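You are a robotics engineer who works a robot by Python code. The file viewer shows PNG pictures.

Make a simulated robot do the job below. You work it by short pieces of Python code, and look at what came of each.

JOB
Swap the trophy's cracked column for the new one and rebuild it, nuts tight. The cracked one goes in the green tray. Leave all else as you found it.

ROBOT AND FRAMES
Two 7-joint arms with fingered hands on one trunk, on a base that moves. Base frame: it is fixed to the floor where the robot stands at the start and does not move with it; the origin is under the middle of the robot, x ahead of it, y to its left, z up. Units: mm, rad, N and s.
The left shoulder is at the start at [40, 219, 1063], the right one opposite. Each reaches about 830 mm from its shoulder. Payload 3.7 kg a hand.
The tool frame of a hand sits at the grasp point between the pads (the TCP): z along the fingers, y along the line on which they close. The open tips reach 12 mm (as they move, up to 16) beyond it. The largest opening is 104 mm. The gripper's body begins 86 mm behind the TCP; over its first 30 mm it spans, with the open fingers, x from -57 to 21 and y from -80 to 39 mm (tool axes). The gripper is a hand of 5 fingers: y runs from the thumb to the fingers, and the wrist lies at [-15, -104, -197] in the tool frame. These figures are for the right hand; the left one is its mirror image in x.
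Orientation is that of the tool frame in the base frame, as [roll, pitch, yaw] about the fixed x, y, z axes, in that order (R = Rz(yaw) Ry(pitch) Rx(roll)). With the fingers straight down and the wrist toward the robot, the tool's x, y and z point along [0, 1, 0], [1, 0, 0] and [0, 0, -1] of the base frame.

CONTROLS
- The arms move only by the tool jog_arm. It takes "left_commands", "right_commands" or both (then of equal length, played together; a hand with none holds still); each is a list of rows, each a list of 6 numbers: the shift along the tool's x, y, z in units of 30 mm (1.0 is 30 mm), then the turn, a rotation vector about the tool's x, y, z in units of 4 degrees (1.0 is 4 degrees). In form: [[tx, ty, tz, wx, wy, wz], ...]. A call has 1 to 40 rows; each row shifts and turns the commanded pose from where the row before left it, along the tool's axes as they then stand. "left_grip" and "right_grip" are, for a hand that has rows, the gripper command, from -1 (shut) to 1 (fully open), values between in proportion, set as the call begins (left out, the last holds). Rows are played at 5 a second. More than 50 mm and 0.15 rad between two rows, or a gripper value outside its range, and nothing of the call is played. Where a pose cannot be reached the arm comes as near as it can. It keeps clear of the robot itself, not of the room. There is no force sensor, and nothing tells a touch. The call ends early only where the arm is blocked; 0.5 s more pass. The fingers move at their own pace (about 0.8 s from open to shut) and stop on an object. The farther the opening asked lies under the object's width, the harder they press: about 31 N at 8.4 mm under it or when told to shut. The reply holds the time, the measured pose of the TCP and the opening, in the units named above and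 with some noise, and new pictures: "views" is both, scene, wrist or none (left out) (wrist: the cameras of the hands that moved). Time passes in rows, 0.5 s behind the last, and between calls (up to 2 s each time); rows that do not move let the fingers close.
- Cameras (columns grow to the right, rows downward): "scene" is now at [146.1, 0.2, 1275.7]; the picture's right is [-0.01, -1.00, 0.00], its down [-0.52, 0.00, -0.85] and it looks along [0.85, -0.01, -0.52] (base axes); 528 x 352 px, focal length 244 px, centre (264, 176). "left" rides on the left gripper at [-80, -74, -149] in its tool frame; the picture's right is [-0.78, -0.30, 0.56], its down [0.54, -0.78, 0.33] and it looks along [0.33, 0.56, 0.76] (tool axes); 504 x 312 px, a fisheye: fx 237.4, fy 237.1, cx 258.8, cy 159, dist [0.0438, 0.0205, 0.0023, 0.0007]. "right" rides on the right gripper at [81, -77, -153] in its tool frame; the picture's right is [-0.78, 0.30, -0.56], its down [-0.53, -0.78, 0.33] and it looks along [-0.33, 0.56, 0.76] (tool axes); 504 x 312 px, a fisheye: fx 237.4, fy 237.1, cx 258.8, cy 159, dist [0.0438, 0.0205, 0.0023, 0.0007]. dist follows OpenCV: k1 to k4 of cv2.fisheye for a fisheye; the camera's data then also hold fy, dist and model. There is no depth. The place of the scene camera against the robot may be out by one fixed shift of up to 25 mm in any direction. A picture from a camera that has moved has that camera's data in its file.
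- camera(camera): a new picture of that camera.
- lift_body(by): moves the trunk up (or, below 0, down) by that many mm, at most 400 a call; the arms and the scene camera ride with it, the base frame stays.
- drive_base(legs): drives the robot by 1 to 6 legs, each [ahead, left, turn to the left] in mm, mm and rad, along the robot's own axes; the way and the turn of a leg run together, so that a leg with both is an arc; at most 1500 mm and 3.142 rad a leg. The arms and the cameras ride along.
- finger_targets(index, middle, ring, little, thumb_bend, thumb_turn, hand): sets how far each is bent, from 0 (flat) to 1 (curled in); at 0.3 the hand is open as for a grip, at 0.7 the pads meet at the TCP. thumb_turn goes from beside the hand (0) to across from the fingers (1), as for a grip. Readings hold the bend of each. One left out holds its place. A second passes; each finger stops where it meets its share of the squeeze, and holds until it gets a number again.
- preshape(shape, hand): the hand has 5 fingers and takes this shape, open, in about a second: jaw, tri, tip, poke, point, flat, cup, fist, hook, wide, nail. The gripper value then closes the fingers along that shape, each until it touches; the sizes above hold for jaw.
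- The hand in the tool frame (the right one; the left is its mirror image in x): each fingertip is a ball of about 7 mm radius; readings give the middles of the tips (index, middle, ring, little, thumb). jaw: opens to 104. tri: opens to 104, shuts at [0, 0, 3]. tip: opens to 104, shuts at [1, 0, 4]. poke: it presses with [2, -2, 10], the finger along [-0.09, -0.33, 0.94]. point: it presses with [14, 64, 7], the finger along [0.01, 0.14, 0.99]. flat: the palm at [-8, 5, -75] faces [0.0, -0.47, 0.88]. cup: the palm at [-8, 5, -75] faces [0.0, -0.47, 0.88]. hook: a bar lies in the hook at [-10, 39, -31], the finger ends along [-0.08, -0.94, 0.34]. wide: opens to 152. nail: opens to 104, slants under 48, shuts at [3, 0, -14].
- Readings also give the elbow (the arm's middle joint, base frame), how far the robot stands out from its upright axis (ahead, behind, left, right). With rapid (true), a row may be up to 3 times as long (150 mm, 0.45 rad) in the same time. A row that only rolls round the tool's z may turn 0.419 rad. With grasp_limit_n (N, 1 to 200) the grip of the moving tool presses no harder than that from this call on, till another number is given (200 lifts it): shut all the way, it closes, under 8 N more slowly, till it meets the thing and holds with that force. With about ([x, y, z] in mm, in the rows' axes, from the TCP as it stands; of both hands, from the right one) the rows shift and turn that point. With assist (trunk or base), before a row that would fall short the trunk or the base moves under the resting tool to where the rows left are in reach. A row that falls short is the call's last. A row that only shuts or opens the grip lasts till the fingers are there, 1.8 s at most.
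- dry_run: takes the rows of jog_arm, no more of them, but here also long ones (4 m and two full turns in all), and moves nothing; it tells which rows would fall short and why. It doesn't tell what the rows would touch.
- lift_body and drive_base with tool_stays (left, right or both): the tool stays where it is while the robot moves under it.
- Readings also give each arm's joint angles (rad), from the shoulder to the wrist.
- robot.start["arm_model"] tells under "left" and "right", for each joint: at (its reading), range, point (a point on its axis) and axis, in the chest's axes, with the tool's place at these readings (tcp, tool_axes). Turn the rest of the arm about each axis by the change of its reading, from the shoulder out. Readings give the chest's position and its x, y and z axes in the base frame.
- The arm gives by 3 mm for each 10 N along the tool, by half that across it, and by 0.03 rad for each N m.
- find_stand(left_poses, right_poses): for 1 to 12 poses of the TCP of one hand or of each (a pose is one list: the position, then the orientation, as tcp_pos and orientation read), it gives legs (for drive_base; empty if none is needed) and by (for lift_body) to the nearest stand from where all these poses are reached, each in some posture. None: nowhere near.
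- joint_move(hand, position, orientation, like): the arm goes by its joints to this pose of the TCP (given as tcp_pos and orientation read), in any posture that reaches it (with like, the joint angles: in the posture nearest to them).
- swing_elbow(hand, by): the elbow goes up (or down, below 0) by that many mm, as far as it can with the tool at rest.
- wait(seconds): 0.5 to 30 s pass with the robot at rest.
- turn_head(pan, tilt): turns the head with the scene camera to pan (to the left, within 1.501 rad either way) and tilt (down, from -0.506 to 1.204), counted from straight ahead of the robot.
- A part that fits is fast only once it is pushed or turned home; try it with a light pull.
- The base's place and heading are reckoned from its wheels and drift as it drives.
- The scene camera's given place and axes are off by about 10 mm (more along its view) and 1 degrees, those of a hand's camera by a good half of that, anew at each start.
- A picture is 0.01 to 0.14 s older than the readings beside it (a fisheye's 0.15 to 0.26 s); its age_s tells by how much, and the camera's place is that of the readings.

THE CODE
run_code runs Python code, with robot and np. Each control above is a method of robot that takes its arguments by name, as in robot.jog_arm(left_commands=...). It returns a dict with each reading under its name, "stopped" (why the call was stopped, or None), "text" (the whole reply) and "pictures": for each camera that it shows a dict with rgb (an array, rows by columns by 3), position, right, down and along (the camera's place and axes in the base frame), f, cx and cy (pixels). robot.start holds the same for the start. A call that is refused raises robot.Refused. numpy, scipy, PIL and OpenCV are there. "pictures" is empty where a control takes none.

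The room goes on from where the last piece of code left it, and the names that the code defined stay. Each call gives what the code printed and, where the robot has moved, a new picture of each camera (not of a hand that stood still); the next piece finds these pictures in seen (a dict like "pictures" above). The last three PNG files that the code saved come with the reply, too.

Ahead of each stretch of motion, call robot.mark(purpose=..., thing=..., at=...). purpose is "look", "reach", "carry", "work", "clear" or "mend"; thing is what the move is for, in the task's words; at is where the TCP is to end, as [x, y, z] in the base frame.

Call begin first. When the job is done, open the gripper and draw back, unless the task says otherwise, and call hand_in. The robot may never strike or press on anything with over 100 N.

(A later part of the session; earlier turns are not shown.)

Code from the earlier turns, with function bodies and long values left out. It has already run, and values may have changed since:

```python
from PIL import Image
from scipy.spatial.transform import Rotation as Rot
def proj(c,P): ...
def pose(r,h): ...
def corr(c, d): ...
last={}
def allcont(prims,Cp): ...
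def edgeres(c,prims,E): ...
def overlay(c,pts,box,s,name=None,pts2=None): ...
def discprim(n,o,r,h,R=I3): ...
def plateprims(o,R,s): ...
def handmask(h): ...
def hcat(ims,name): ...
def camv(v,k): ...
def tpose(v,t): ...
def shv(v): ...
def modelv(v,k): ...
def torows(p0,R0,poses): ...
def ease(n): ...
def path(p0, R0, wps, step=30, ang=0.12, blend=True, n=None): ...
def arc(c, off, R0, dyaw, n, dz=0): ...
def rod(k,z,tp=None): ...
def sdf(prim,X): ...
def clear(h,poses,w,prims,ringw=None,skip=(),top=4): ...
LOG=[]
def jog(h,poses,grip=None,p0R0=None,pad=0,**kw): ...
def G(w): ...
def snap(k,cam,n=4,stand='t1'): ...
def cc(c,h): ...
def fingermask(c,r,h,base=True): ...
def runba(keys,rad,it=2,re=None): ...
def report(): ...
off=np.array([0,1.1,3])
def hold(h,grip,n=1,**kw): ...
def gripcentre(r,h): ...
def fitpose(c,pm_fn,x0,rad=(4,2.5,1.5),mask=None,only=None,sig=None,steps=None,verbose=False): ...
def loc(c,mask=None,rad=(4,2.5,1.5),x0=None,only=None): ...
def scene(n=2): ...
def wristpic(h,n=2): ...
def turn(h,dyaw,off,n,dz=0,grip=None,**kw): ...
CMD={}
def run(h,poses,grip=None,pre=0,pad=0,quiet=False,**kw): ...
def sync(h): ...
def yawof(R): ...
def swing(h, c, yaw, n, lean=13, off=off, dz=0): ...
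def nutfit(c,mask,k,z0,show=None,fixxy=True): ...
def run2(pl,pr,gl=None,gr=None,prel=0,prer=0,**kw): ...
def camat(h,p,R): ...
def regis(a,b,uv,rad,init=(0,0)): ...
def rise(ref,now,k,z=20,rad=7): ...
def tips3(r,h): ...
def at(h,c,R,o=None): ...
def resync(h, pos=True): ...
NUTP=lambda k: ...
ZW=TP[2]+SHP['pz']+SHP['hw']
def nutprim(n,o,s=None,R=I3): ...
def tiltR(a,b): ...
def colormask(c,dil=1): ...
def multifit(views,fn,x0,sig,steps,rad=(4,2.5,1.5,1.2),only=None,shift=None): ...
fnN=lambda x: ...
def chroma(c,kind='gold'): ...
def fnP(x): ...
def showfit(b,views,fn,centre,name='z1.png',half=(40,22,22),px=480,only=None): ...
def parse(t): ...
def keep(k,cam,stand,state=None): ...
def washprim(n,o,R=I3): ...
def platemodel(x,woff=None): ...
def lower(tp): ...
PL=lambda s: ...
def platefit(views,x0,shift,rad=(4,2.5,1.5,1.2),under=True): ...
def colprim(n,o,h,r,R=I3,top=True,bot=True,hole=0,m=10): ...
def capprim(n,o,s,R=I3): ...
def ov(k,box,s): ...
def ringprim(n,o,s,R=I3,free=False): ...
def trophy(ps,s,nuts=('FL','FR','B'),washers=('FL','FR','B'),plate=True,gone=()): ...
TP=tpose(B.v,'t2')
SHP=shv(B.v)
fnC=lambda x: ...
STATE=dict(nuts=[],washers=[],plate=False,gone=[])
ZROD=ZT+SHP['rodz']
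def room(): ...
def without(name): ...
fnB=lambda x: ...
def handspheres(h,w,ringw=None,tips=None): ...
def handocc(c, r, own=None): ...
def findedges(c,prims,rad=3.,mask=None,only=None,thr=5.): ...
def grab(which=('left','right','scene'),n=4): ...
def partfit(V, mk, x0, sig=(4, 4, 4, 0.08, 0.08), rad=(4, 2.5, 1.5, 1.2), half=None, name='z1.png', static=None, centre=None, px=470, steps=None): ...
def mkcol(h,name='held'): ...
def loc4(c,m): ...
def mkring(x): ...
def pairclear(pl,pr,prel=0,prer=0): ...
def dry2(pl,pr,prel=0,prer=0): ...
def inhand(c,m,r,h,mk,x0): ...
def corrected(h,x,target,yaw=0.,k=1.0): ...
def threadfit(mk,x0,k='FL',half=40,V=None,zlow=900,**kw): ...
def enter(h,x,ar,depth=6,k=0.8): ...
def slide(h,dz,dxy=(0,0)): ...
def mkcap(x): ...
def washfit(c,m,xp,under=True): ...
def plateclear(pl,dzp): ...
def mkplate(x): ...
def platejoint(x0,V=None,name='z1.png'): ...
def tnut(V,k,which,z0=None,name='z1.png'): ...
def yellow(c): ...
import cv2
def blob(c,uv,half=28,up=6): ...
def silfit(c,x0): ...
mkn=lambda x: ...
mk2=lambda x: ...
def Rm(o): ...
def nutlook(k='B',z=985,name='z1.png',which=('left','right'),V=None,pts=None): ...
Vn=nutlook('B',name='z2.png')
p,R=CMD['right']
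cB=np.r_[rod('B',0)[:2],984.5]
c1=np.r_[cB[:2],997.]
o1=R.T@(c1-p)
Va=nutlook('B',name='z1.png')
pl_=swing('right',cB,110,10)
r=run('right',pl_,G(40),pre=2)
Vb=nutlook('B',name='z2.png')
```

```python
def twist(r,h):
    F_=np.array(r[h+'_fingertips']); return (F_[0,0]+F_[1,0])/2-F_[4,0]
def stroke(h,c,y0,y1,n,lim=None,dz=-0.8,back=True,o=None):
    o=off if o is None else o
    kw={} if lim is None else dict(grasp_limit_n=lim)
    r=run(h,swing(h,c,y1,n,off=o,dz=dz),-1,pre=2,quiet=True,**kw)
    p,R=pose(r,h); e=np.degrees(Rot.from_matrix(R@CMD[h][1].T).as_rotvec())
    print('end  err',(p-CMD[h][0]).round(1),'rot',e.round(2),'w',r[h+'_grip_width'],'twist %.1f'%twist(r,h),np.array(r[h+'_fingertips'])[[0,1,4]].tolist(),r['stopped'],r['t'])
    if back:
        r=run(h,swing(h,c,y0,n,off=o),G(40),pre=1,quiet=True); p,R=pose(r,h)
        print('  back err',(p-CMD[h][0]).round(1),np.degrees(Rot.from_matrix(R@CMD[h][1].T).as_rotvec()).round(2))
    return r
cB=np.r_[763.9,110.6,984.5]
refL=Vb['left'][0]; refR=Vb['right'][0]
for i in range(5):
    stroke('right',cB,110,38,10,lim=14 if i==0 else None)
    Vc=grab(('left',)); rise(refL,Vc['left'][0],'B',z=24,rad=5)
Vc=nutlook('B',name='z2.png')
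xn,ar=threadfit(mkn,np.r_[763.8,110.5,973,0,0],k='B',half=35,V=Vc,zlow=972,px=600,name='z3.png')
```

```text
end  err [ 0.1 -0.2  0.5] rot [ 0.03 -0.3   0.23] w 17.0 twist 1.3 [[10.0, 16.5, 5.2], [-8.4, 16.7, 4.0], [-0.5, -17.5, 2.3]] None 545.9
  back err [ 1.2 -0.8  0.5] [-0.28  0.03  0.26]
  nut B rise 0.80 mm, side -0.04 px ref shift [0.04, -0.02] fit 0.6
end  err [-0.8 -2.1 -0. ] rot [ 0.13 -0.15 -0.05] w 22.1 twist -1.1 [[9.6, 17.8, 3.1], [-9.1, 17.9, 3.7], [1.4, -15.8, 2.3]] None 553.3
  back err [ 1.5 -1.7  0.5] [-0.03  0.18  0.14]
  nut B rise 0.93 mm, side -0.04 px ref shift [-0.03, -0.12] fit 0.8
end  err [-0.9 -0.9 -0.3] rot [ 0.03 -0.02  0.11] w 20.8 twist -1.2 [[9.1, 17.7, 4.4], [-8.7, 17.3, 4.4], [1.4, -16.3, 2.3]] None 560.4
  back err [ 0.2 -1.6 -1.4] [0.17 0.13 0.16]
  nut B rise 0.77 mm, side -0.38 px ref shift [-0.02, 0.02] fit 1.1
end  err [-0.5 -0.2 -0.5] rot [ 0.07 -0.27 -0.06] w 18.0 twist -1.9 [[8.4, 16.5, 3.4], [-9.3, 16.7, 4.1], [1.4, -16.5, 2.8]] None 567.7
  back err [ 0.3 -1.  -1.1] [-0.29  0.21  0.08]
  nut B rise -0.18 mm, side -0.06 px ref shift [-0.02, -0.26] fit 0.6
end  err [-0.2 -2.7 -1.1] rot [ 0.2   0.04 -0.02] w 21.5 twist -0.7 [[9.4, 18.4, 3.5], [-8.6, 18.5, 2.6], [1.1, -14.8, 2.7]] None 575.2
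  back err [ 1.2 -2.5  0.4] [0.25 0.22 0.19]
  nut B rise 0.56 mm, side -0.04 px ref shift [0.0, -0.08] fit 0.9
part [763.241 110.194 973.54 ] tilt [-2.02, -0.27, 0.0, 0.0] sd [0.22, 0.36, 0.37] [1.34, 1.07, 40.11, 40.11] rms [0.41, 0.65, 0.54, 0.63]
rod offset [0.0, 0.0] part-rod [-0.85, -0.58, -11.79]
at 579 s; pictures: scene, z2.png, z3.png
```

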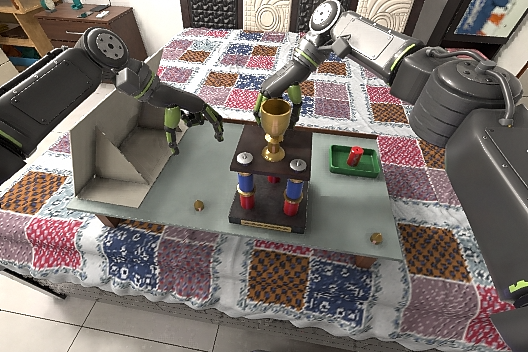

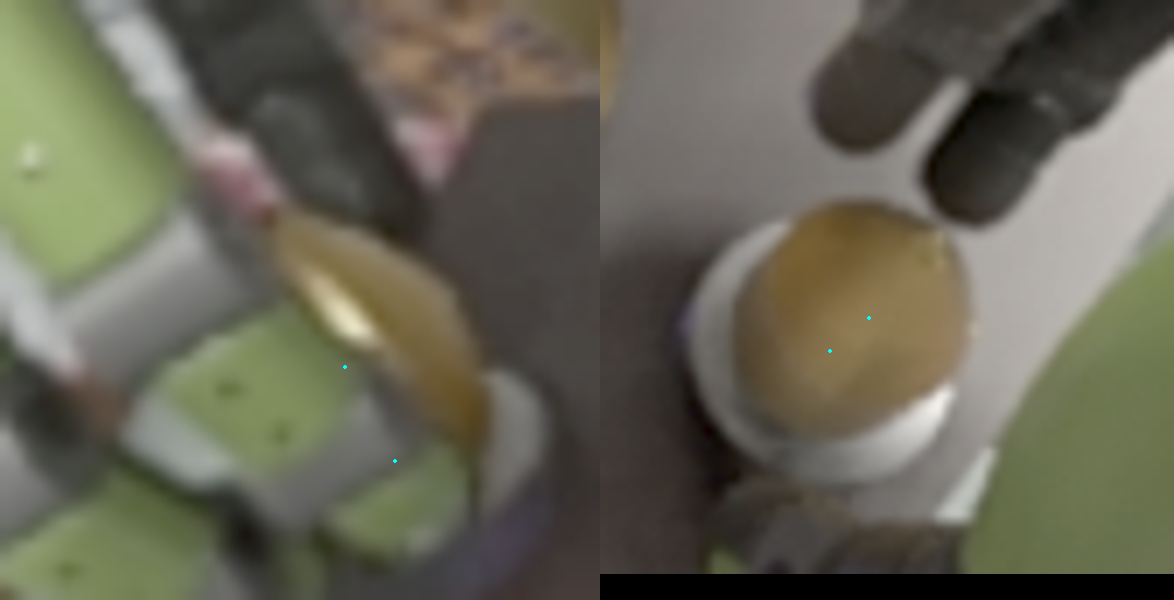

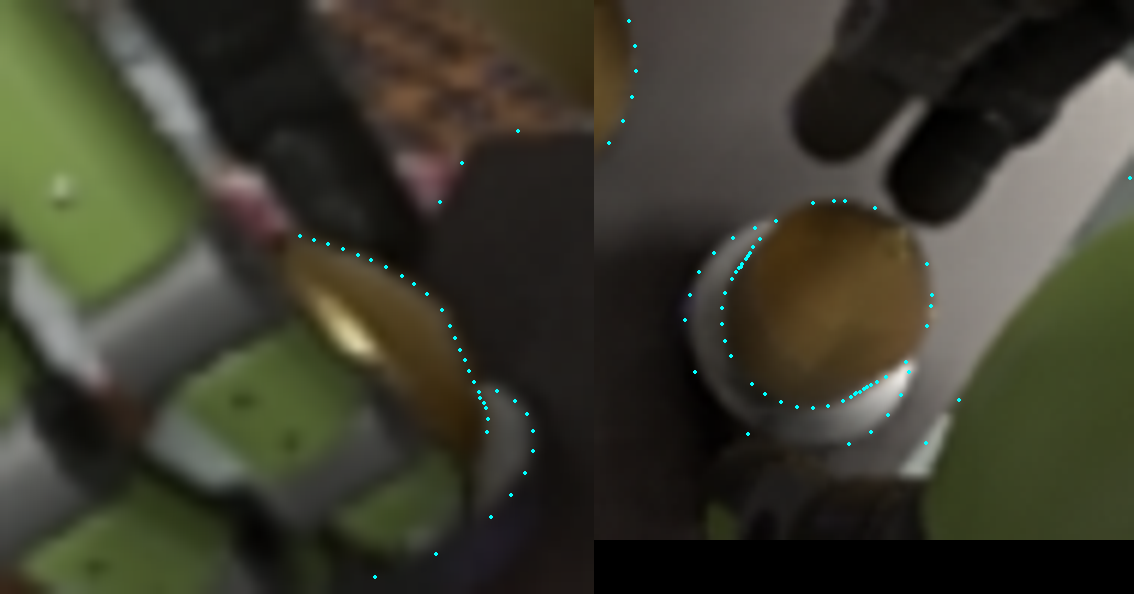

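```python
def nutz(V,k,w='left',z0=973.):
    c,m=V[w]; base=[pm for pm in trophy(TP,SHP,**STATE) if pm[1]!='nut'+k]
    b=BA(); b.var('c',np.zeros(6),0,[1.3]*3+[0.003]*3,CST); b.var('x',[0,0,z0],None,[0.2,0.2,5],0.05)
    a=rod(k,0); fn=lambda x:[nutprim('hn',[a[0]+x[0],a[1]+x[1],x[2]])]
    for rd in (3,2,1.5,1.2):
        cm=corr(c,b.v['c']); Ep=findedges(cm,fn(b.v['x'])+base,rd,m,lambda s:s=='hn'); Es=findedges(cm,base+fn(b.v['x']),rd,m,lambda s:s in('plate','wash'+k,'cup') or s.startswith('wash'))
        Ps=allcont(base,np.array(cm['position']))[0][Es['idx']]
        b.solve([(['x','c'],lambda v:edgeres(corr(c,v['c']),fn(v['x']),Ep)/0.4,0.5),(['c'],lambda v:np.sum((proj(corr(c,v['c']),Ps)-Es['uv'])*Es['n'],1)*Es['w']/0.4,0.3)],2)
    return round(b.v['x'][2],2),round(b.sd['x'][2],2),len(Ep['idx'])
print(nutz(Va,'B'),nutz(Vb,'B'),nutz(Vc,'B'),nutz(Vb,'B','right'),nutz(Vc,'B','right'))
def ana(c1,c2,P,hf=22,sc=14):
    u,v=proj(c1,P); u,v=int(u),int(v)
    f=lambda c:cv2.resize((255*(np.asarray(c['rgb']).astype(float)/255)**0.6)[max(0,v-hf):v+hf,u-hf:u+hf],None,fx=sc,fy=sc,interpolation=cv2.INTER_CUBIC).clip(0,255)
    A,B_=f(c1),f(c2); return Image.fromarray(np.dstack([A[...,0],B_[...,0],B_[...,0]]).astype(np.uint8))
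ana(refL,Vc['left'][0],rod('B',990)).save('z1.png')
```

```text
(np.float64(974.04), np.float64(0.37), 37) (np.float64(973.93), np.float64(0.49), 25) (np.float64(973.38), np.float64(0.53), 23) (np.float64(972.2), np.float64(0.56), 37) (np.float64(973.07), np.float64(0.57), 39)
at 579 s; pictures: z1.png
```

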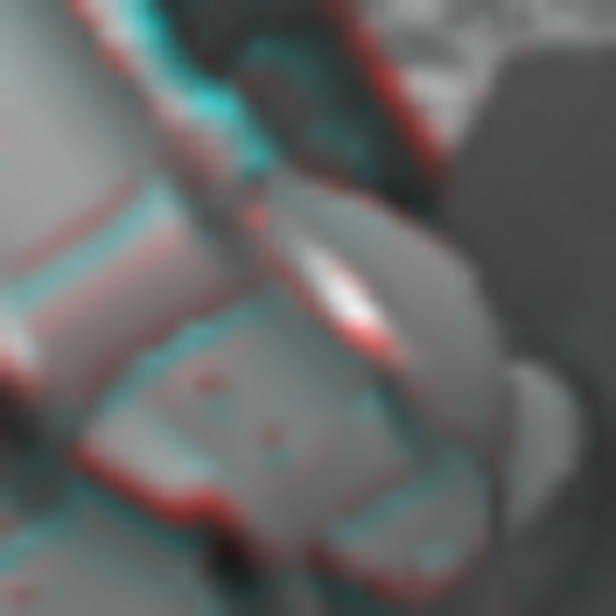

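```python
def stroke(h,c,y0,y1,n,lim=None,dz=-0.8,back=True,o=None,k=None,w='left',gain=0.3,pre=2):
    o=off if o is None else o
    kw={} if lim is None else dict(grasp_limit_n=lim)
    r=run(h,swing(h,c,y1,n,off=o,dz=dz),-1,pre=pre,quiet=True,**kw)
    p,R=pose(r,h); e=np.degrees(Rot.from_matrix(R@CMD[h][1].T).as_rotvec()); tw=twist(r,h)
    s=''
    if k:
        global VE
        VE=grab((w,)); s='z '+str([float(q) for q in nutz(VE,k,w)])
    print('end err',(p-CMD[h][0]).round(1),'rot',e.round(2),'w',r[h+'_grip_width'],'twist %.1f'%tw,np.array(r[h+'_fingertips'])[[0,1,4]].tolist(),r['stopped'],r['t'],s)
    if back: backswing(h,c,y0,n,o,gain)
    return tw
def backswing(h,c,y0,n,o=None,gain=0.3):
    r=run(h,swing(h,c,y0,n,off=off if o is None else o),G(40),pre=1,quiet=True); p,R=pose(r,h); e=p-CMD[h][0]; er=Rot.from_matrix(R@CMD[h][1].T).as_rotvec()
    print('    back err',e.round(1),np.degrees(er).round(2))
    CMD[h]=(CMD[h][0]+gain*e,Rot.from_rotvec(gain*er).as_matrix()@CMD[h][1])
CMD['right']=(CMD['right'][0]+[0.7,-1.6,-0.2],CMD['right'][1])
for i in range(4):
    stroke('right',cB,110,38,10,lim=20 if i==0 else None,k='B')
ana(Va['left'][0],VE['left'][0],rod('B',984)).save('z1.png')
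nutlook('B',V=VE,which=('left',),name='z2.png');
```

```text
end err [-2.4 -0.4 -0.8] rot [ 0.26 -0.05  0.18] w 21.4 twist -1.8 [[8.7, 17.5, 2.6], [-9.5, 18.1, 3.1], [1.4, -14.7, 2.8]] None 582.7 z [972.65, 0.36, 31.0]
    back err [-0.3 -0.5 -0.6] [-0.32 -0.05 -0.01]
end err [ 0.7  0.  -0. ] rot [ 0.15  0.   -0.14] w 17.6 twist -0.3 [[10.1, 13.6, 3.5], [-9.7, 15.8, 4.1], [0.5, -16.4, 2.4]] None 589.7 z [972.77, 0.35, 31.0]
    back err [-0.9 -1.  -1.3] [-0.03 -0.01  0.04]
end err [ 1.   0.7 -0.3] rot [ 0.22 -0.08  0.01] w 18.8 twist -1.0 [[9.1, 15.3, 4.4], [-9.2, 16.1, 3.4], [1.0, -16.9, 2.3]] None 596.9 z [972.32, 0.35, 32.0]
    back err [-0.7 -0.8 -0. ] [0.38 0.02 0.12]
end err [-0.1  0.  -0.9] rot [ 0.13 -0.15 -0.1 ] w 16.9 twist -1.0 [[9.1, 14.6, 3.5], [-8.8, 16.3, 3.7], [1.1, -17.0, 3.1]] None 603.7 z [972.17, 0.35, 32.0]
    back err [0.9 0.6 0.4] [0.13 0.24 0.27]
at 607 s; pictures: scene, right, z1.png, z2.png
```

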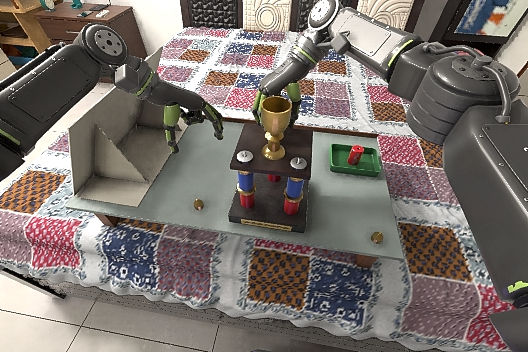

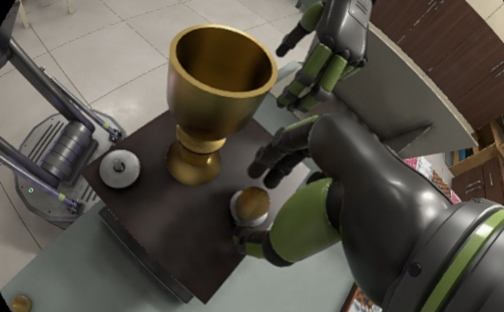

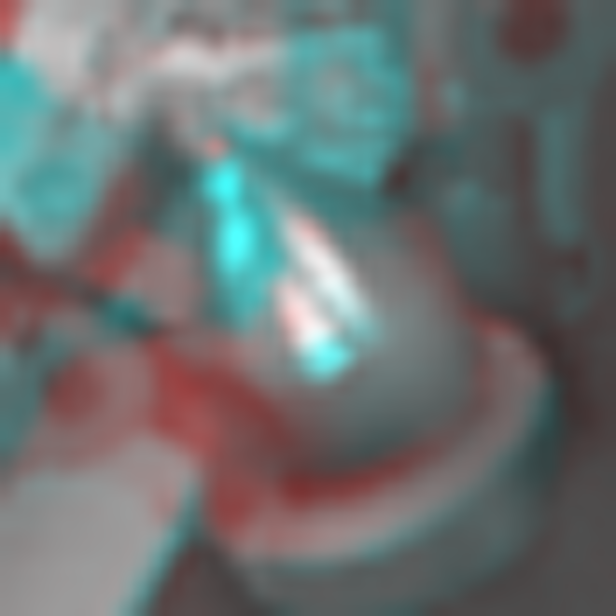

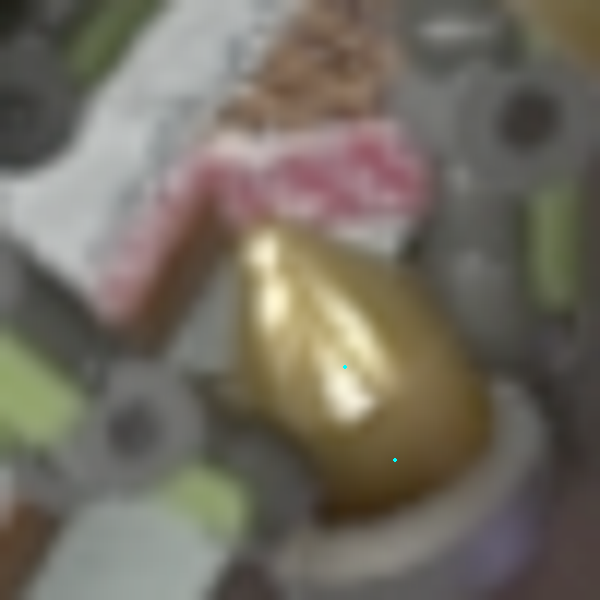

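```python
cB=np.r_[763.9,110.6,983.5]
for i in range(5):
    tw=stroke('right',cB,110,38,10,lim=200 if i==0 else None,k='B',dz=-0.4,back=False)
    if abs(tw)>4: print('seated'); break
    backswing('right',cB,110,10)
loc4(*VE['left']); loc4(*grab(('scene',))['scene'])
```

```text
end err [-1.4  2.2  0.8] rot [ 0.59 -0.64  0.26] w 14.8 twist -7.3 [[3.9, 14.3, 4.9], [-15.7, 14.6, 3.3], [1.4, -16.2, 1.8]] None 611.0 z [971.97, 0.34, 33.0]
seated
trophy [698.065 113.033 767.774] -0.36 [0.12, 0.21, 0.27] 0.68 478
trophy [697.32  112.311 768.298] -0.22 [0.44, 0.13, 0.45] 0.47 566
at 611 s; pictures: scene, right
```

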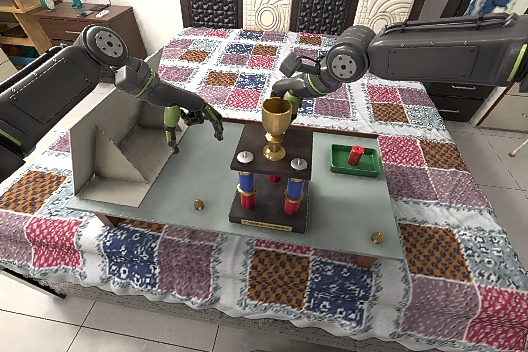

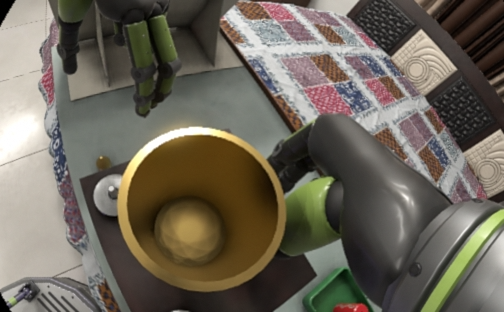

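```python
def iscam(v): return isinstance(v,dict) and 'rgb' in v and 'position' in v
found=[]
for n_,v in list(globals().items()):
    if n_.startswith('_'): continue
    if iscam(v): found.append((n_,v))
    elif isinstance(v,dict):
        for k_,u in v.items():
            if iscam(u): found.append((f'{n_}[{k_!r}]',u))
            elif isinstance(u,tuple) and len(u) and iscam(u[0]): found.append((f'{n_}[{k_!r}][0]',u[0]))
    elif isinstance(v,(list,tuple)) and len(v)<60:
        for i_,u in enumerate(v):
            if iscam(u): found.append((f'{n_}[{i_}]',u))
            elif isinstance(u,tuple) and len(u) and iscam(u[0]): found.append((f'{n_}[{i_}][0]',u[0]))
for n_,c in found: print(n_,np.round(c['position']),np.round(c['along'],2))
for i in range(0,8):
    t=LOG[i]; print(i,[l for l in t.split('\n') if l.startswith(('t:','right_tcp','right_ori','right_fingert'))])
nutlook('B',V=VE,which=('left',),name='z2.png');
```

```text
seen['scene'] [ 286.   69. 1327.] [ 0.65  0.11 -0.75]
seen['right'] [ 671.  101. 1152.] [ 0.54  0.23 -0.81]
seen['left'] [ 607.  310. 1137.] [ 0.48 -0.32 -0.82]
S0 [ 146.    0. 1276.] [ 0.85 -0.01 -0.52]
R0 [ 435.  -33. 1137.] [ 0.55 -0.34 -0.76]
L0 [ 364.  319. 1165.] [ 0.55  0.33 -0.76]
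C0['S'] [ 146.    0. 1276.] [ 0.85 -0.01 -0.52]
C0['L'] [ 364.  319. 1165.] [ 0.55  0.33 -0.76]
C0['R'] [ 435.  -33. 1137.] [ 0.55 -0.34 -0.76]
c [ 751.   28. 1182.] [-0.04  0.57 -0.82]
C['S'] [ 162.   10. 1285.] [ 0.85 -0.04 -0.52]
C['L'] [ 348.  314. 1175.] [ 0.55  0.34 -0.76]
C['R'] [ 438.  -36. 1143.] [ 0.55 -0.33 -0.77]
C['S1'] [ 163.    9. 1370.] [ 0.85 -0.04 -0.52]
C['L1'] [ 346.  314. 1262.] [ 0.55  0.34 -0.76]
C['R1'] [ 486. -256. 1306.] [ 0.54  0.18 -0.82]
S [ 163.   10. 1282.] [ 0.86 -0.04 -0.51]
L [ 349.  315. 1173.] [ 0.55  0.34 -0.76]
R_ [ 437.  -37. 1140.] [ 0.55 -0.33 -0.76]
S1 [ 147.   -1. 1361.] [ 0.85 -0.01 -0.52]
R1 [ 482. -254. 1301.] [ 0.55  0.18 -0.81]
L1 [ 362.  318. 1252.] [ 0.55  0.33 -0.76]
PICS['S'] [ 146.    0. 1276.] [ 0.85 -0.01 -0.52]
PICS['L'] [ 364.  319. 1165.] [ 0.55  0.33 -0.76]
PICS['R'] [ 435.  -33. 1137.] [ 0.55 -0.34 -0.76]
PICS['S1'] [ 147.   -1. 1361.] [ 0.85 -0.01 -0.52]
PICS['L1'] [ 362.  318. 1252.] [ 0.55  0.33 -0.76]
PICS['R1'] [ 482. -254. 1301.] [ 0.55  0.18 -0.81]
PICS['S2'] [ 284.   68. 1326.] [ 0.65  0.11 -0.75]
PICS['R2'] [ 705.    8. 1300.] [ 0.43  0.39 -0.81]
PICS['L2'] [ 360.  480. 1254.] [ 0.37  0.53 -0.76]
PICS['R3'] [ 686.   74. 1198.] [ 0.44  0.36 -0.82]
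PICS['L3'] [ 609.  308. 1140.] [ 0.48 -0.32 -0.82]
PICS['R4'] [ 648.  142. 1197.] [ 0.25 -0.52 -0.82]
PICS['L5'] [582. 269. 969.] [ 0.57  0.1  -0.82]
PICS['L6'] [ 628.   33. 1211.] [ 0.56  0.33 -0.76]
PICS['R6'] [ 599.  -80. 1142.] [ 0.48  0.31 -0.82]
PICS['R7'] [ 599.  -79. 1142.] [ 0.48  0.31 -0.82]
PICS['S7'] [ 284.   66. 1335.] [ 0.65  0.12 -0.75]
PICS['L7'] [ 696.  272. 1043.] [ 0.56  0.35 -0.75]
S2 [ 284.   68. 1326.] [ 0.65  0.11 -0.75]
R2 [ 705.    8. 1300.] [ 0.43  0.39 -0.81]
L2 [ 360.  480. 1254.] [ 0.37  0.53 -0.76]
ps[0] [ 705.    8. 1300.] [ 0.43  0.39 -0.81]
ps[1] [ 705.    8. 1300.] [ 0.43  0.39 -0.81]
ps[2] [ 705.    8. 1300.] [ 0.43  0.39 -0.81]
ps[3] [ 705.    8. 1300.] [ 0.43  0.39 -0.81]
ps[4] [ 705.    8. 1300.] [ 0.43  0.39 -0.81]
c3 [ 690.   72. 1202.] [ 0.44  0.37 -0.82]
cR [ 603.  -81. 1146.] [ 0.48  0.31 -0.82]
cL [ 579.  153. 1147.] [ 0.56  0.02 -0.83]
REF [ 599.  320. 1150.] [ 0.48 -0.32 -0.82]
cA [ 603.  -82. 1145.] [ 0.48  0.31 -0.82]
cS [ 299.   76. 1334.] [ 0.66  0.09 -0.75]
views[0][0] [ 680.  269. 1054.] [ 0.55  0.35 -0.76]
views[1][0] [ 708.    7. 1304.] [ 0.42  0.39 -0.82]
views[2][0] [ 302.   77. 1340.] [ 0.66  0.09 -0.75]
vw[0][0] [ 599.  320. 1150.] [ 0.48 -0.32 -0.82]
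vw[1][0] [ 485. -257. 1304.] [ 0.55  0.18 -0.82]
vw[2][0] [ 347.  316. 1262.] [ 0.55  0.33 -0.76]
vw[3][0] [ 300.   79. 1332.] [ 0.66  0.09 -0.75]
c_ [ 348.  316. 1263.] [ 0.55  0.33 -0.76]
REFR [ 604.  -81. 1145.] [ 0.48  0.31 -0.82]
GRIPCUP['cL'] [ 613.   30. 1221.] [ 0.56  0.33 -0.76]
GRIPCUP['cR'] [ 603.  -82. 1145.] [ 0.48  0.31 -0.82]
ALIGNED['cR'] [ 603.  -82. 1145.] [ 0.48  0.31 -0.82]
ALIGNED['cL'] [ 612.   29. 1267.] [ 0.56  0.33 -0.76]
ALIGNED['cS'] [ 302.   75. 1339.] [ 0.65  0.09 -0.75]
PLATEDOWN['cL'] [ 681.  272. 1038.] [ 0.56  0.34 -0.76]
CAPUP['cL'] [ 577.   84. 1177.] [ 0.55  0.34 -0.76]
CAPUP['cR'] [ 602.  -81. 1146.] [ 0.48  0.31 -0.82]
CAPUP['cS'] [ 300.   75. 1335.] [ 0.66  0.09 -0.75]
CAPDOWN['cL'] [543. 166. 945.] [ 0.55  0.33 -0.76]
BLUE0['cL'] [ 577.   86. 1085.] [ 0.56  0.34 -0.76]
BLUE0['cR'] [ 603.  -81. 1146.] [ 0.48  0.31 -0.82]
BLUEUP['cL'] [ 576.   86. 1210.] [ 0.55  0.34 -0.76]
BLUEUP['cR'] [ 603.  -81. 1146.] [ 0.48  0.31 -0.82]
BLUEUP['cS'] [ 300.   76. 1332.] [ 0.66  0.09 -0.75]
V['left'][0] [ 598.  321. 1151.] [ 0.48 -0.32 -0.82]
V['right'][0] [ 750.   29. 1181.] [-0.05  0.57 -0.82]
V['scene'][0] [ 301.   78. 1332.] [ 0.65  0.09 -0.75]
cl_ [ 613.  379. 1180.] [ 0.3  -0.47 -0.83]
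c0 [ 826. -126. 1014.] [ 0.55  0.03 -0.83]
VY['left'][0] [ 598.  320. 1151.] [ 0.48 -0.32 -0.82]
VY['right'][0] [ 631. -201. 1001.] [ 0.5   0.28 -0.82]
VY['scene'][0] [ 300.   76. 1336.] [ 0.66  0.09 -0.75]
c2 [ 628. -198.  955.] [ 0.5   0.28 -0.82]
Vn['left'][0] [ 598.  321. 1151.] [ 0.48 -0.32 -0.82]
Vn['right'][0] [ 747.   24. 1173.] [-0.04  0.57 -0.82]
cams['left'] [ 598.  320. 1150.] [ 0.48 -0.32 -0.82]
cams['right'] [ 751.   28. 1182.] [-0.04  0.57 -0.82]
Va['left'][0] [ 597.  321. 1150.] [ 0.48 -0.32 -0.82]
Va['right'][0] [ 674.   98. 1173.] [ 0.53  0.22 -0.82]
Vb['left'][0] [ 597.  320. 1150.] [ 0.48 -0.32 -0.82]
Vb['right'][0] [ 753.   24. 1157.] [-0.05  0.57 -0.82]
refL [ 597.  320. 1150.] [ 0.48 -0.32 -0.82]
refR [ 753.   24. 1157.] [-0.05  0.57 -0.82]
Vc['left'][0] [ 597.  320. 1150.] [ 0.48 -0.32 -0.82]
Vc['right'][0] [ 753.   22. 1157.] [-0.05  0.58 -0.82]
VE['left'][0] [ 597.  322. 1149.] [ 0.48 -0.32 -0.82]
0 ['t: 14.0', 'right_tcp_pos: [767.4, 109.6, 1030.8]', 'right_orientation: [-3.14, -0.223, 2.532]', 'right_fingertips: [[9.2, 29.4, 3.1], [-9.1, 29.7, 4.0], [-25.3, -7.1, -55.0], [-36.6, -8.2, -61.8], [0.0, -29.2, 2.9]]']
1 ['t: 15.4', 'right_tcp_pos: [768.7, 108.5, 984.1]', 'right_orientation: [-3.14, -0.23, 2.228]', 'right_fingertips: [[9.2, 29.4, 3.1], [-9.1, 29.7, 4.0], [-25.3, -7.1, -55.0], [-36.6, -8.2, -61.8], [0.0, -29.2, 2.9]]']
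2 ['t: 17.3', 'right_tcp_pos: [770.2, 107.9, 984.8]', 'right_orientation: [3.142, -0.228, 2.229]', 'right_fingertips: [[9.4, 13.8, 4.3], [-5.5, 14.8, 4.1], [-24.9, -6.5, -60.9], [-36.3, -7.5, -67.4], [0.9, -18.4, 2.5]]']
3 ['t: 18.7', 'right_tcp_pos: [770.2, 108.2, 984.6]', 'right_orientation: [3.137, -0.223, 2.583]', 'right_fingertips: [[2.9, 16.5, 4.3], [-12.3, 11.6, 3.0], [-24.9, -3.7, -65.8], [-37.0, -5.1, -70.6], [3.8, -17.7, 1.5]]']
4 ['t: 21.0', 'right_tcp_pos: [766.1, 108.3, 985.1]', 'right_orientation: [3.139, -0.235, -2.704]', 'right_fingertips: [[9.1, 13.0, 3.7], [-8.7, 14.7, 4.5], [-24.9, -3.7, -65.8], [-37.0, -5.1, -70.6], [-5.3, -16.9, 0.8]]']
5 ['t: 24.4', 'right_tcp_pos: [766.9, 107.5, 986.2]', 'right_orientation: [3.137, -0.239, 2.24]', 'right_fingertips: [[9.0, 27.7, 3.7], [-8.5, 27.2, 3.9], [-25.2, -6.7, -54.8], [-36.2, -8.8, -61.7], [0.2, -27.6, 3.9]]']
6 ['t: 28.0', 'right_tcp_pos: [767.6, 107.3, 986.8]', 'right_orientation: [3.129, -0.229, -2.785]', 'right_fingertips: [[9.8, 14.5, 3.8], [-9.6, 15.6, 3.3], [-24.6, -4.6, -65.2], [-37.4, -5.0, -70.9], [0.8, -16.0, 2.6]]']
7 ['t: 31.5', 'right_tcp_pos: [767.3, 109.0, 985.8]', 'right_orientation: [3.135, -0.237, 2.237]', 'right_fingertips: [[9.2, 27.0, 4.1], [-8.7, 27.0, 3.6], [-25.5, -6.9, -56.3], [-36.1, -8.2, -62.4], [0.1, -27.8, 2.0]]']
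at 611 s; pictures: z2.png
```

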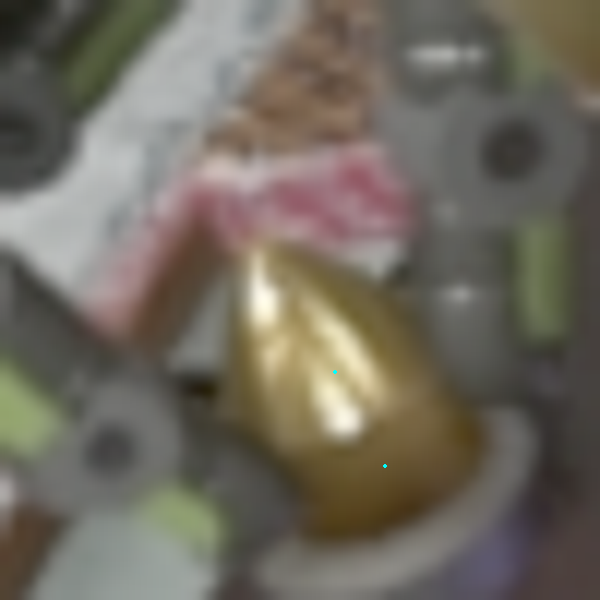

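```python
backswing('right',cB,110,10)
for i in range(6):
    tw=stroke('right',cB,110,38,10,lim=20 if i==0 else None,k='B',dz=-0.4,back=False)
    if tw>2.5: print('resists'); break
    backswing('right',cB,110,10)
loc4(*VE['left']); loc4(*grab(('scene',))['scene'])
nutlook('B',V=VE,which=('left',),name='z2.png');
```

```text
back err [ 0.8 -0.4 -0.4] [0.19 0.07 0.1 ]
end err [ 0.2  0.8 -0.2] rot [ 0.08 -0.19  0.12] w 18.0 twist -0.1 [[9.2, 16.1, 3.6], [-9.4, 15.8, 4.6], [0.0, -16.1, 2.7]] None 618.1 z [971.66, 0.34, 31.0]
    back err [0.6 0.6 0.1] [0.09 0.16 0.05]
end err [-1.5  0.   0.2] rot [ 0.03 -0.3  -0.06] w 18.0 twist 1.9 [[9.7, 16.3, 4.4], [-9.0, 16.6, 3.8], [-1.6, -14.4, 3.4]] None 624.6 z [971.58, 0.35, 31.0]
    back err [-2.2  0.4 -0.4] [0.07 0.22 0.23]
end err [0.8 0.8 1.2] rot [ 0.14 -0.72  0.37] w 15.4 twist -2.1 [[8.6, 13.9, 4.2], [-9.4, 16.3, 3.3], [1.7, -17.0, 3.1]] None 631.6 z [971.25, 0.34, 35.0]
    back err [-0.1 -0.1  1.9] [-0.17 -0.12  0.13]
end err [-0.5  1.9  0.7] rot [ 0.03 -0.59  0.  ] w 19.2 twist -0.5 [[6.9, 15.4, 3.7], [-8.5, 16.7, 4.2], [-0.3, -16.7, 1.8]] None 638.9 z [971.17, 0.36, 32.0]
    back err [-2.  -0.7  0.5] [-0.03 -0.01 -0.36]
end err [-2.1  2.3 -0.4] rot [ 0.13 -0.15  0.58] w 18.6 twist 2.4 [[9.3, 13.8, 4.3], [-8.7, 17.4, 3.9], [-2.1, -16.4, 2.6]] None 646.3 z [970.96, 0.34, 32.0]
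    back err [1.  0.8 0.2] [ 0.18 -0.23  0.3 ]
end err [ 0.9 -2.6  1. ] rot [ 0.16 -0.56  0.45] w 17.0 twist 5.9 [[9.3, 17.1, 4.8], [-8.9, 16.1, 3.3], [-5.7, -15.3, 2.1]] None 653.4 z [970.75, 0.34, 36.0]
resists
trophy [699.198 112.552 768.502] -0.51 [0.12, 0.2, 0.26] 0.75 480
trophy [697.255 112.302 768.551] -0.46 [0.44, 0.13, 0.44] 0.53 565
at 653 s; pictures: scene, right, z2.png
```

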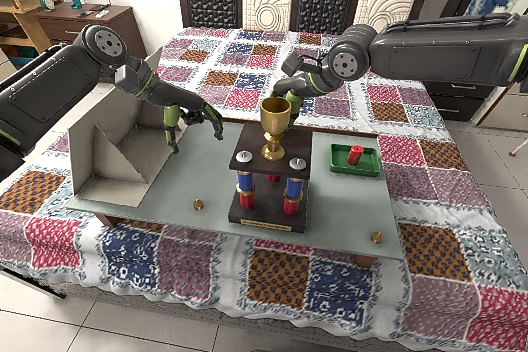

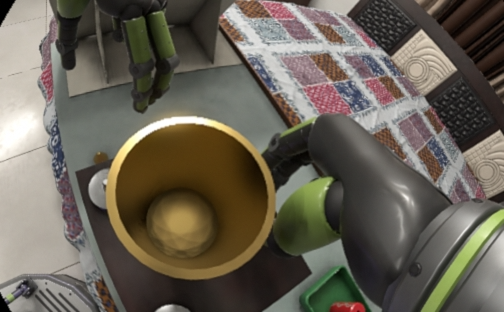

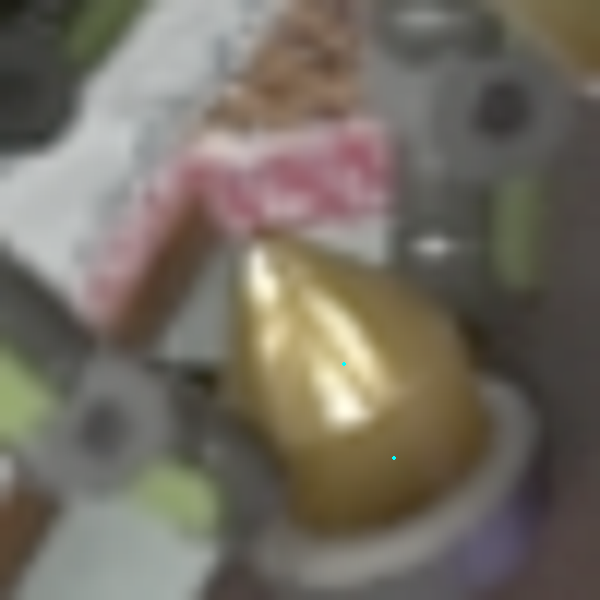

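```python
backswing('right',cB,98,8)
s0=loc4(*grab(('scene',))['scene'])
tw=stroke('right',cB,98,68,5,lim=200,k='B',dz=-0.3,back=False,pre=3)
s1=loc4(*grab(('scene',))['scene'])
```

```text
back err [-0.6 -0.5 -0.2] [ 0.09 -0.39 -0.12]
trophy [696.897 112.261 768.873] -0.5 [0.43, 0.13, 0.44] 0.49 565
end err [-7.3  1.1  0.7] rot [-0.12 -0.07  1.02] w 11.9 twist 9.4 [[9.6, 8.3, 2.1], [-6.9, 18.3, 6.3], [-8.1, -15.6, 1.0]] None 659.6 z [976.21, 0.58, 18.0]
trophy [697.474 112.239 768.5  ] -0.5 [0.44, 0.13, 0.44] 0.49 565
at 660 s; pictures: scene, right
```

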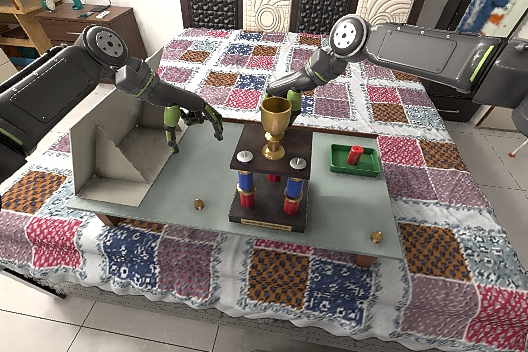

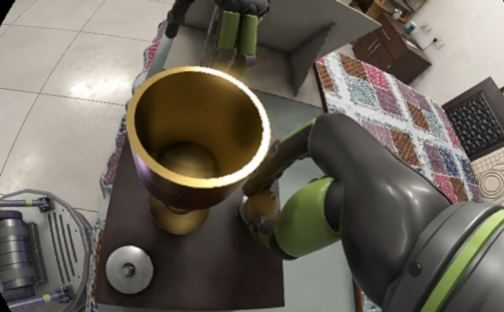

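```python
V=grab()
for w in V: loc4(*V[w])
print(last['text'])
print(robot.camera(camera='right')['text'][:600])
ana(Vc['left'][0],V['left'][0],rod('B',975),hf=55,sc=7).save('z1.png')
nutlook('B',V=V,name='z2.png');
```

```text
trophy [699.279 113.514 768.511] -0.41 [0.12, 0.22, 0.29] 0.84 458
trophy [698.534 112.259 768.192] -1.05 [0.06, 0.07, 0.12] 0.53 171
trophy [697.461 112.232 768.513] -0.5 [0.44, 0.13, 0.44] 0.5 565
t: 659.6
left_tcp_pos: [688.3, 280.9, 975.4]
left_orientation: [-3.14, 0.226, 0.699]
left_grip_width: 83.4
left_shape: tri
left_bend: [0.37, 0.37, 0.95, 0.96, 0.39, 0.99]
left_fingertips: [[-8.1, 48.7, 4.3], [7.5, 48.4, 4.2], [25.0, -7.6, -56.0], [35.8, -8.3, -61.8], [0.3, -50.4, 3.4]]
left_joint angles: [1.482, 0.197, -1.26, 0.819, 1.874, -1.349, -0.656]
left_elbow: [374.0, 426.2, 1127.7]
right_tcp_pos: [756.8, 110.4, 986.8]
right_orientation: [-3.14, -0.225, 2.775]
right_grip_width: 11.9
right_shape: tri
right_bend: [0.7, 0.6, 1.0, 1.0, 0.62, 1.0]
right_fingertips: [[9.6, 8.3, 2.1], [-6.9, 18.3, 6.3], [-24.7, -3.5, -65.5], [-37.1, -4.4, -70.8], [-8.1, -15.6, 1.0]]
right_joint angles: [1.791, 0.771, -1.848, 1.325, 2.169, -0.93, -0.33]
right_elbow: [587.7, -236.0, 1194.2]
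right joints allow a turn about the tool's z of: [2.793, -0.873]
trunk travel left (down, up): [-387.0, 84.0]
robot x, y, heading: [162.2, 37.7, 0.423]
stands out: [663.0, 353.0, 338.0, 498.0]
chest position: [162.3, 40.5, 1148.7]
chest axes: [[0.9108, 0.4129, -0.0014], [-0.4129, 0.9108, 0.0002], [0.0013, 0.0004, 1.0]]
head pan, tilt: [-0.25, 0.852]
taken
at 660 s; pictures: z1.png, z2.png
```

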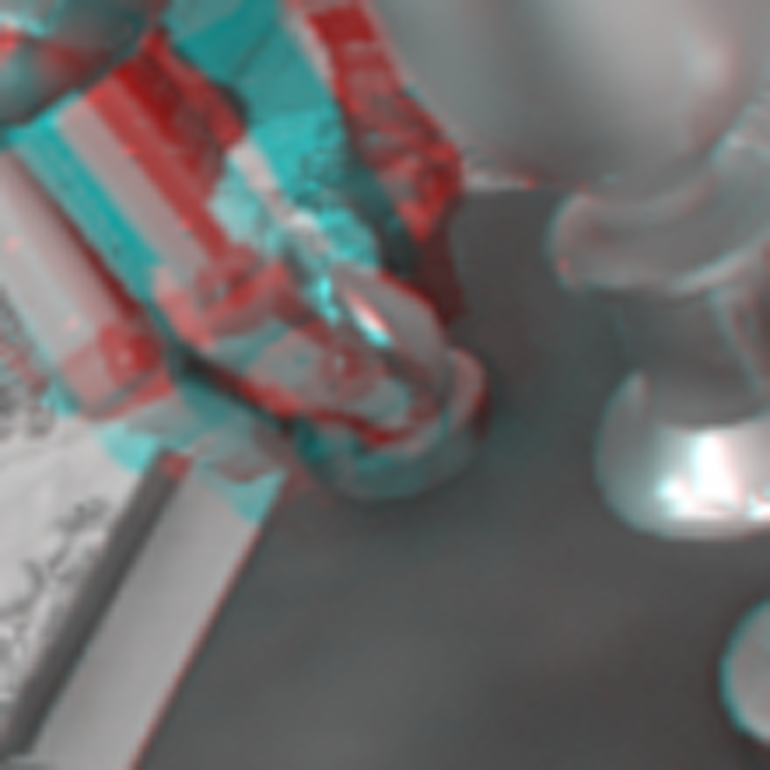

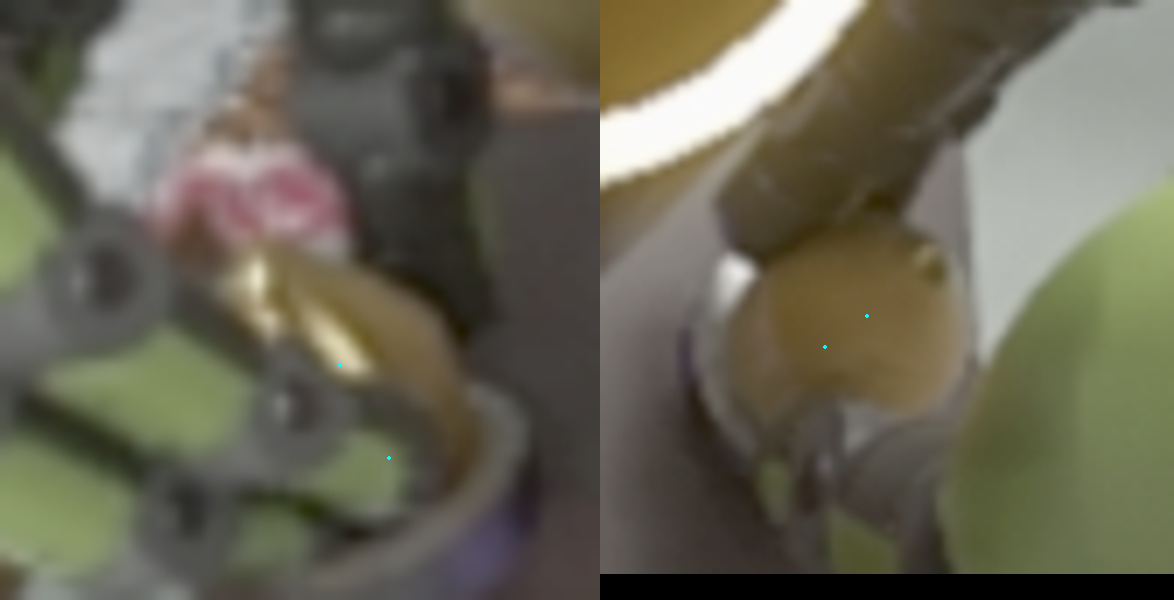

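```python
def tcp_from_cam(h):
    ps_=[];Rs2=[]
    for i in range(6):
        c=robot.camera(camera=h)['pictures'][h]
        s=1 if h=='right' else -1
        am=robot.start['pictures'][h]; p0,R0_=pose(robot.start,h)
        A0=np.array([am['right'],am['down'],am['along']]).T; A1=np.array([c['right'],c['down'],c['along']]).T
        Rt=A1@A0.T@R0_; pt=np.array(c['position'])-Rt@(R0_.T@(np.array(am['position'])-p0)); ps_.append(pt); Rs2.append(Rot.from_matrix(Rt@CMD[h][1].T).as_rotvec())
    return np.array(ps_)-CMD[h][0],np.degrees(Rs2)
print(tcp_from_cam('right'))
print(CMD['right'][0])
for t in LOG[-4:]: print([l for l in t.split('\n') if l.startswith(('t:','right_tcp','right_ori','right_joint','right_elbow','chest p','right_bend')) or 'short' in l or 'back' in l])
```

```text
(array([[-6.701,  3.075,  0.393],
       [-6.701,  3.075,  0.393],
       [-6.701,  3.075,  0.393],
       [-6.701,  3.075,  0.393],
       [-6.701,  3.075,  0.393],
       [-6.701,  3.075,  0.393]]), array([[0.101, 0.077, 0.925],
       [0.101, 0.077, 0.925],
       [0.101, 0.077, 0.925],
       [0.101, 0.077, 0.925],
       [0.101, 0.077, 0.925],
       [0.101, 0.077, 0.925]]))
[764.114 109.327 986.123]
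['t: 649.5', 'right_tcp_pos: [765.9, 110.6, 986.6]', 'right_orientation: [3.14, -0.222, -2.787]', 'right_bend: [0.55, 0.54, 0.95, 0.96, 0.55, 1.0]', 'right_joint angles: [1.639, 0.428, -1.637, 0.63, 2.316, -1.597, -1.206]', 'right_elbow: [600.5, -123.9, 1169.9]', 'chest position: [165.6, 41.0, 1149.3]']
['t: 653.4', 'right_tcp_pos: [764.3, 106.8, 987.0]', 'right_orientation: [3.132, -0.223, 2.244]', 'right_bend: [0.62, 0.63, 1.0, 1.0, 0.63, 1.0]', 'right_joint angles: [2.033, 0.801, -2.155, 1.625, 1.707, -0.649, 0.618]', 'right_elbow: [570.6, -255.1, 1242.2]', 'chest position: [165.1, 39.8, 1147.5]']
['t: 656.5', 'right_tcp_pos: [764.1, 109.1, 986.2]', 'right_orientation: [3.141, -0.22, -3.004]', 'right_bend: [0.54, 0.54, 0.95, 0.96, 0.55, 1.0]', 'right_joint angles: [1.682, 0.571, -1.709, 0.897, 2.344, -1.367, -0.962]', 'right_elbow: [601.3, -171.4, 1176.5]', 'chest position: [165.1, 40.1, 1147.0]']
['t: 659.6', 'right_tcp_pos: [756.8, 110.4, 986.8]', 'right_orientation: [-3.14, -0.225, 2.775]', 'right_bend: [0.7, 0.6, 1.0, 1.0, 0.62, 1.0]', 'right_joint angles: [1.791, 0.771, -1.848, 1.325, 2.169, -0.93, -0.33]', 'right_elbow: [587.7, -236.0, 1194.2]', 'chest position: [162.3, 40.5, 1148.7]']
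at 660 s; pictures: none, as the robot has not moved
```

```python
r=run('right',swing('right',cB,104,7),G(44),pre=2)
print(r['right_fingertips'])
```

```text
right 9 rows -> [764.5 108.5 986.5] err [-0.321 -1.196  0.077] [-0.306  0.166  0.188] w 44.6 t 662.6
[[9.3, 28.9, 3.8], [-7.8, 27.9, 4.3], [-25.2, -7.0, -54.7], [-35.3, -8.2, -62.4], [0.0, -30.6, 3.9]]
at 663 s; pictures: scene, right
```

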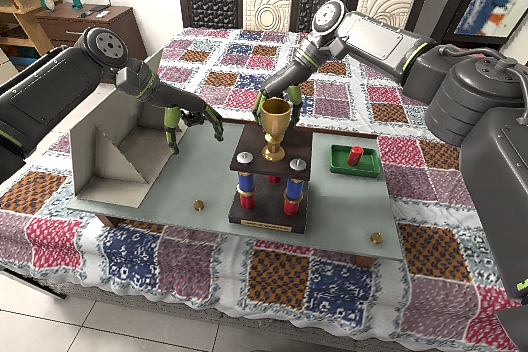

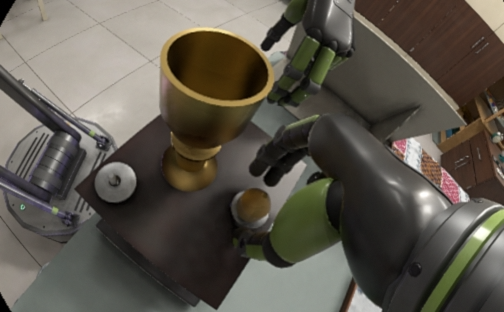

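```python
def step(h,c,y,n,grip=None,pre=0,o=None,dz=0,**kw):
    r=run(h,swing(h,c,y,n,off=off if o is None else o,dz=dz),grip,pre=pre,quiet=True,**kw); p,R=pose(r,h); e=np.degrees(Rot.from_matrix(R@CMD[h][1].T).as_rotvec())
    et=R.T@(p-CMD[h][0])
    print('yaw',y,'err(tool)',et.round(1),'rot',e.round(2),'w',r[h+'_grip_width'],'twist %.1f'%twist(r,h),np.array(r[h+'_fingertips'])[[0,1,4]].tolist(),r['stopped'],r['t']); return et
CMD['right']=(CMD['right'][0]+[-0.2,-0.7,0],CMD['right'][1])
for i,y in enumerate((84,62,40)):
    et=step('right',cB,y,4,-1 if i==0 else None,3 if i==0 else 0,**(dict(grasp_limit_n=25) if i==0 else {}))
    s1=loc4(*grab(('scene',))['scene'])
    if abs(et[0])>8 or last['right_grip_width']<9 or abs(s1[3]-TP[3])>0.03: break
VE=grab(('left',)); print(nutz(VE,'B'))
nutlook('B',V=VE,which=('left',),name='z2.png');
```

```text
yaw 84 err(tool) [ 2.9 -1.6  0.5] rot [-0.08  0.13  0.31] w 16.7 twist 5.0 [[10.1, 14.4, 3.6], [-10.1, 17.3, 4.2], [-5.0, -14.4, 2.2]] None 665.4
trophy [697.33  112.379 768.39 ] -0.39 [0.43, 0.13, 0.44] 0.49 567
yaw 62 err(tool) [ 2.3 -1.7 -0.3] rot [0.11 0.27 0.76] w 15.3 twist 7.9 [[9.2, 12.0, 2.5], [-10.1, 17.3, 4.2], [-8.3, -13.8, 0.7]] None 666.7
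trophy [697.492 112.348 768.433] -0.5 [0.44, 0.13, 0.44] 0.55 567
yaw 40 err(tool) [-3.6  0.4 -0.9] rot [ 0.63 -0.46  0.29] w 15.7 twist 5.5 [[7.6, 16.1, 3.8], [-8.3, 13.9, 3.2], [-5.9, -13.9, 0.8]] None 667.9
trophy [697.336 112.195 768.503] -0.46 [0.43, 0.13, 0.44] 0.53 565
(np.float64(970.9), np.float64(0.34), 38)
at 668 s; pictures: scene, right, z2.png
```

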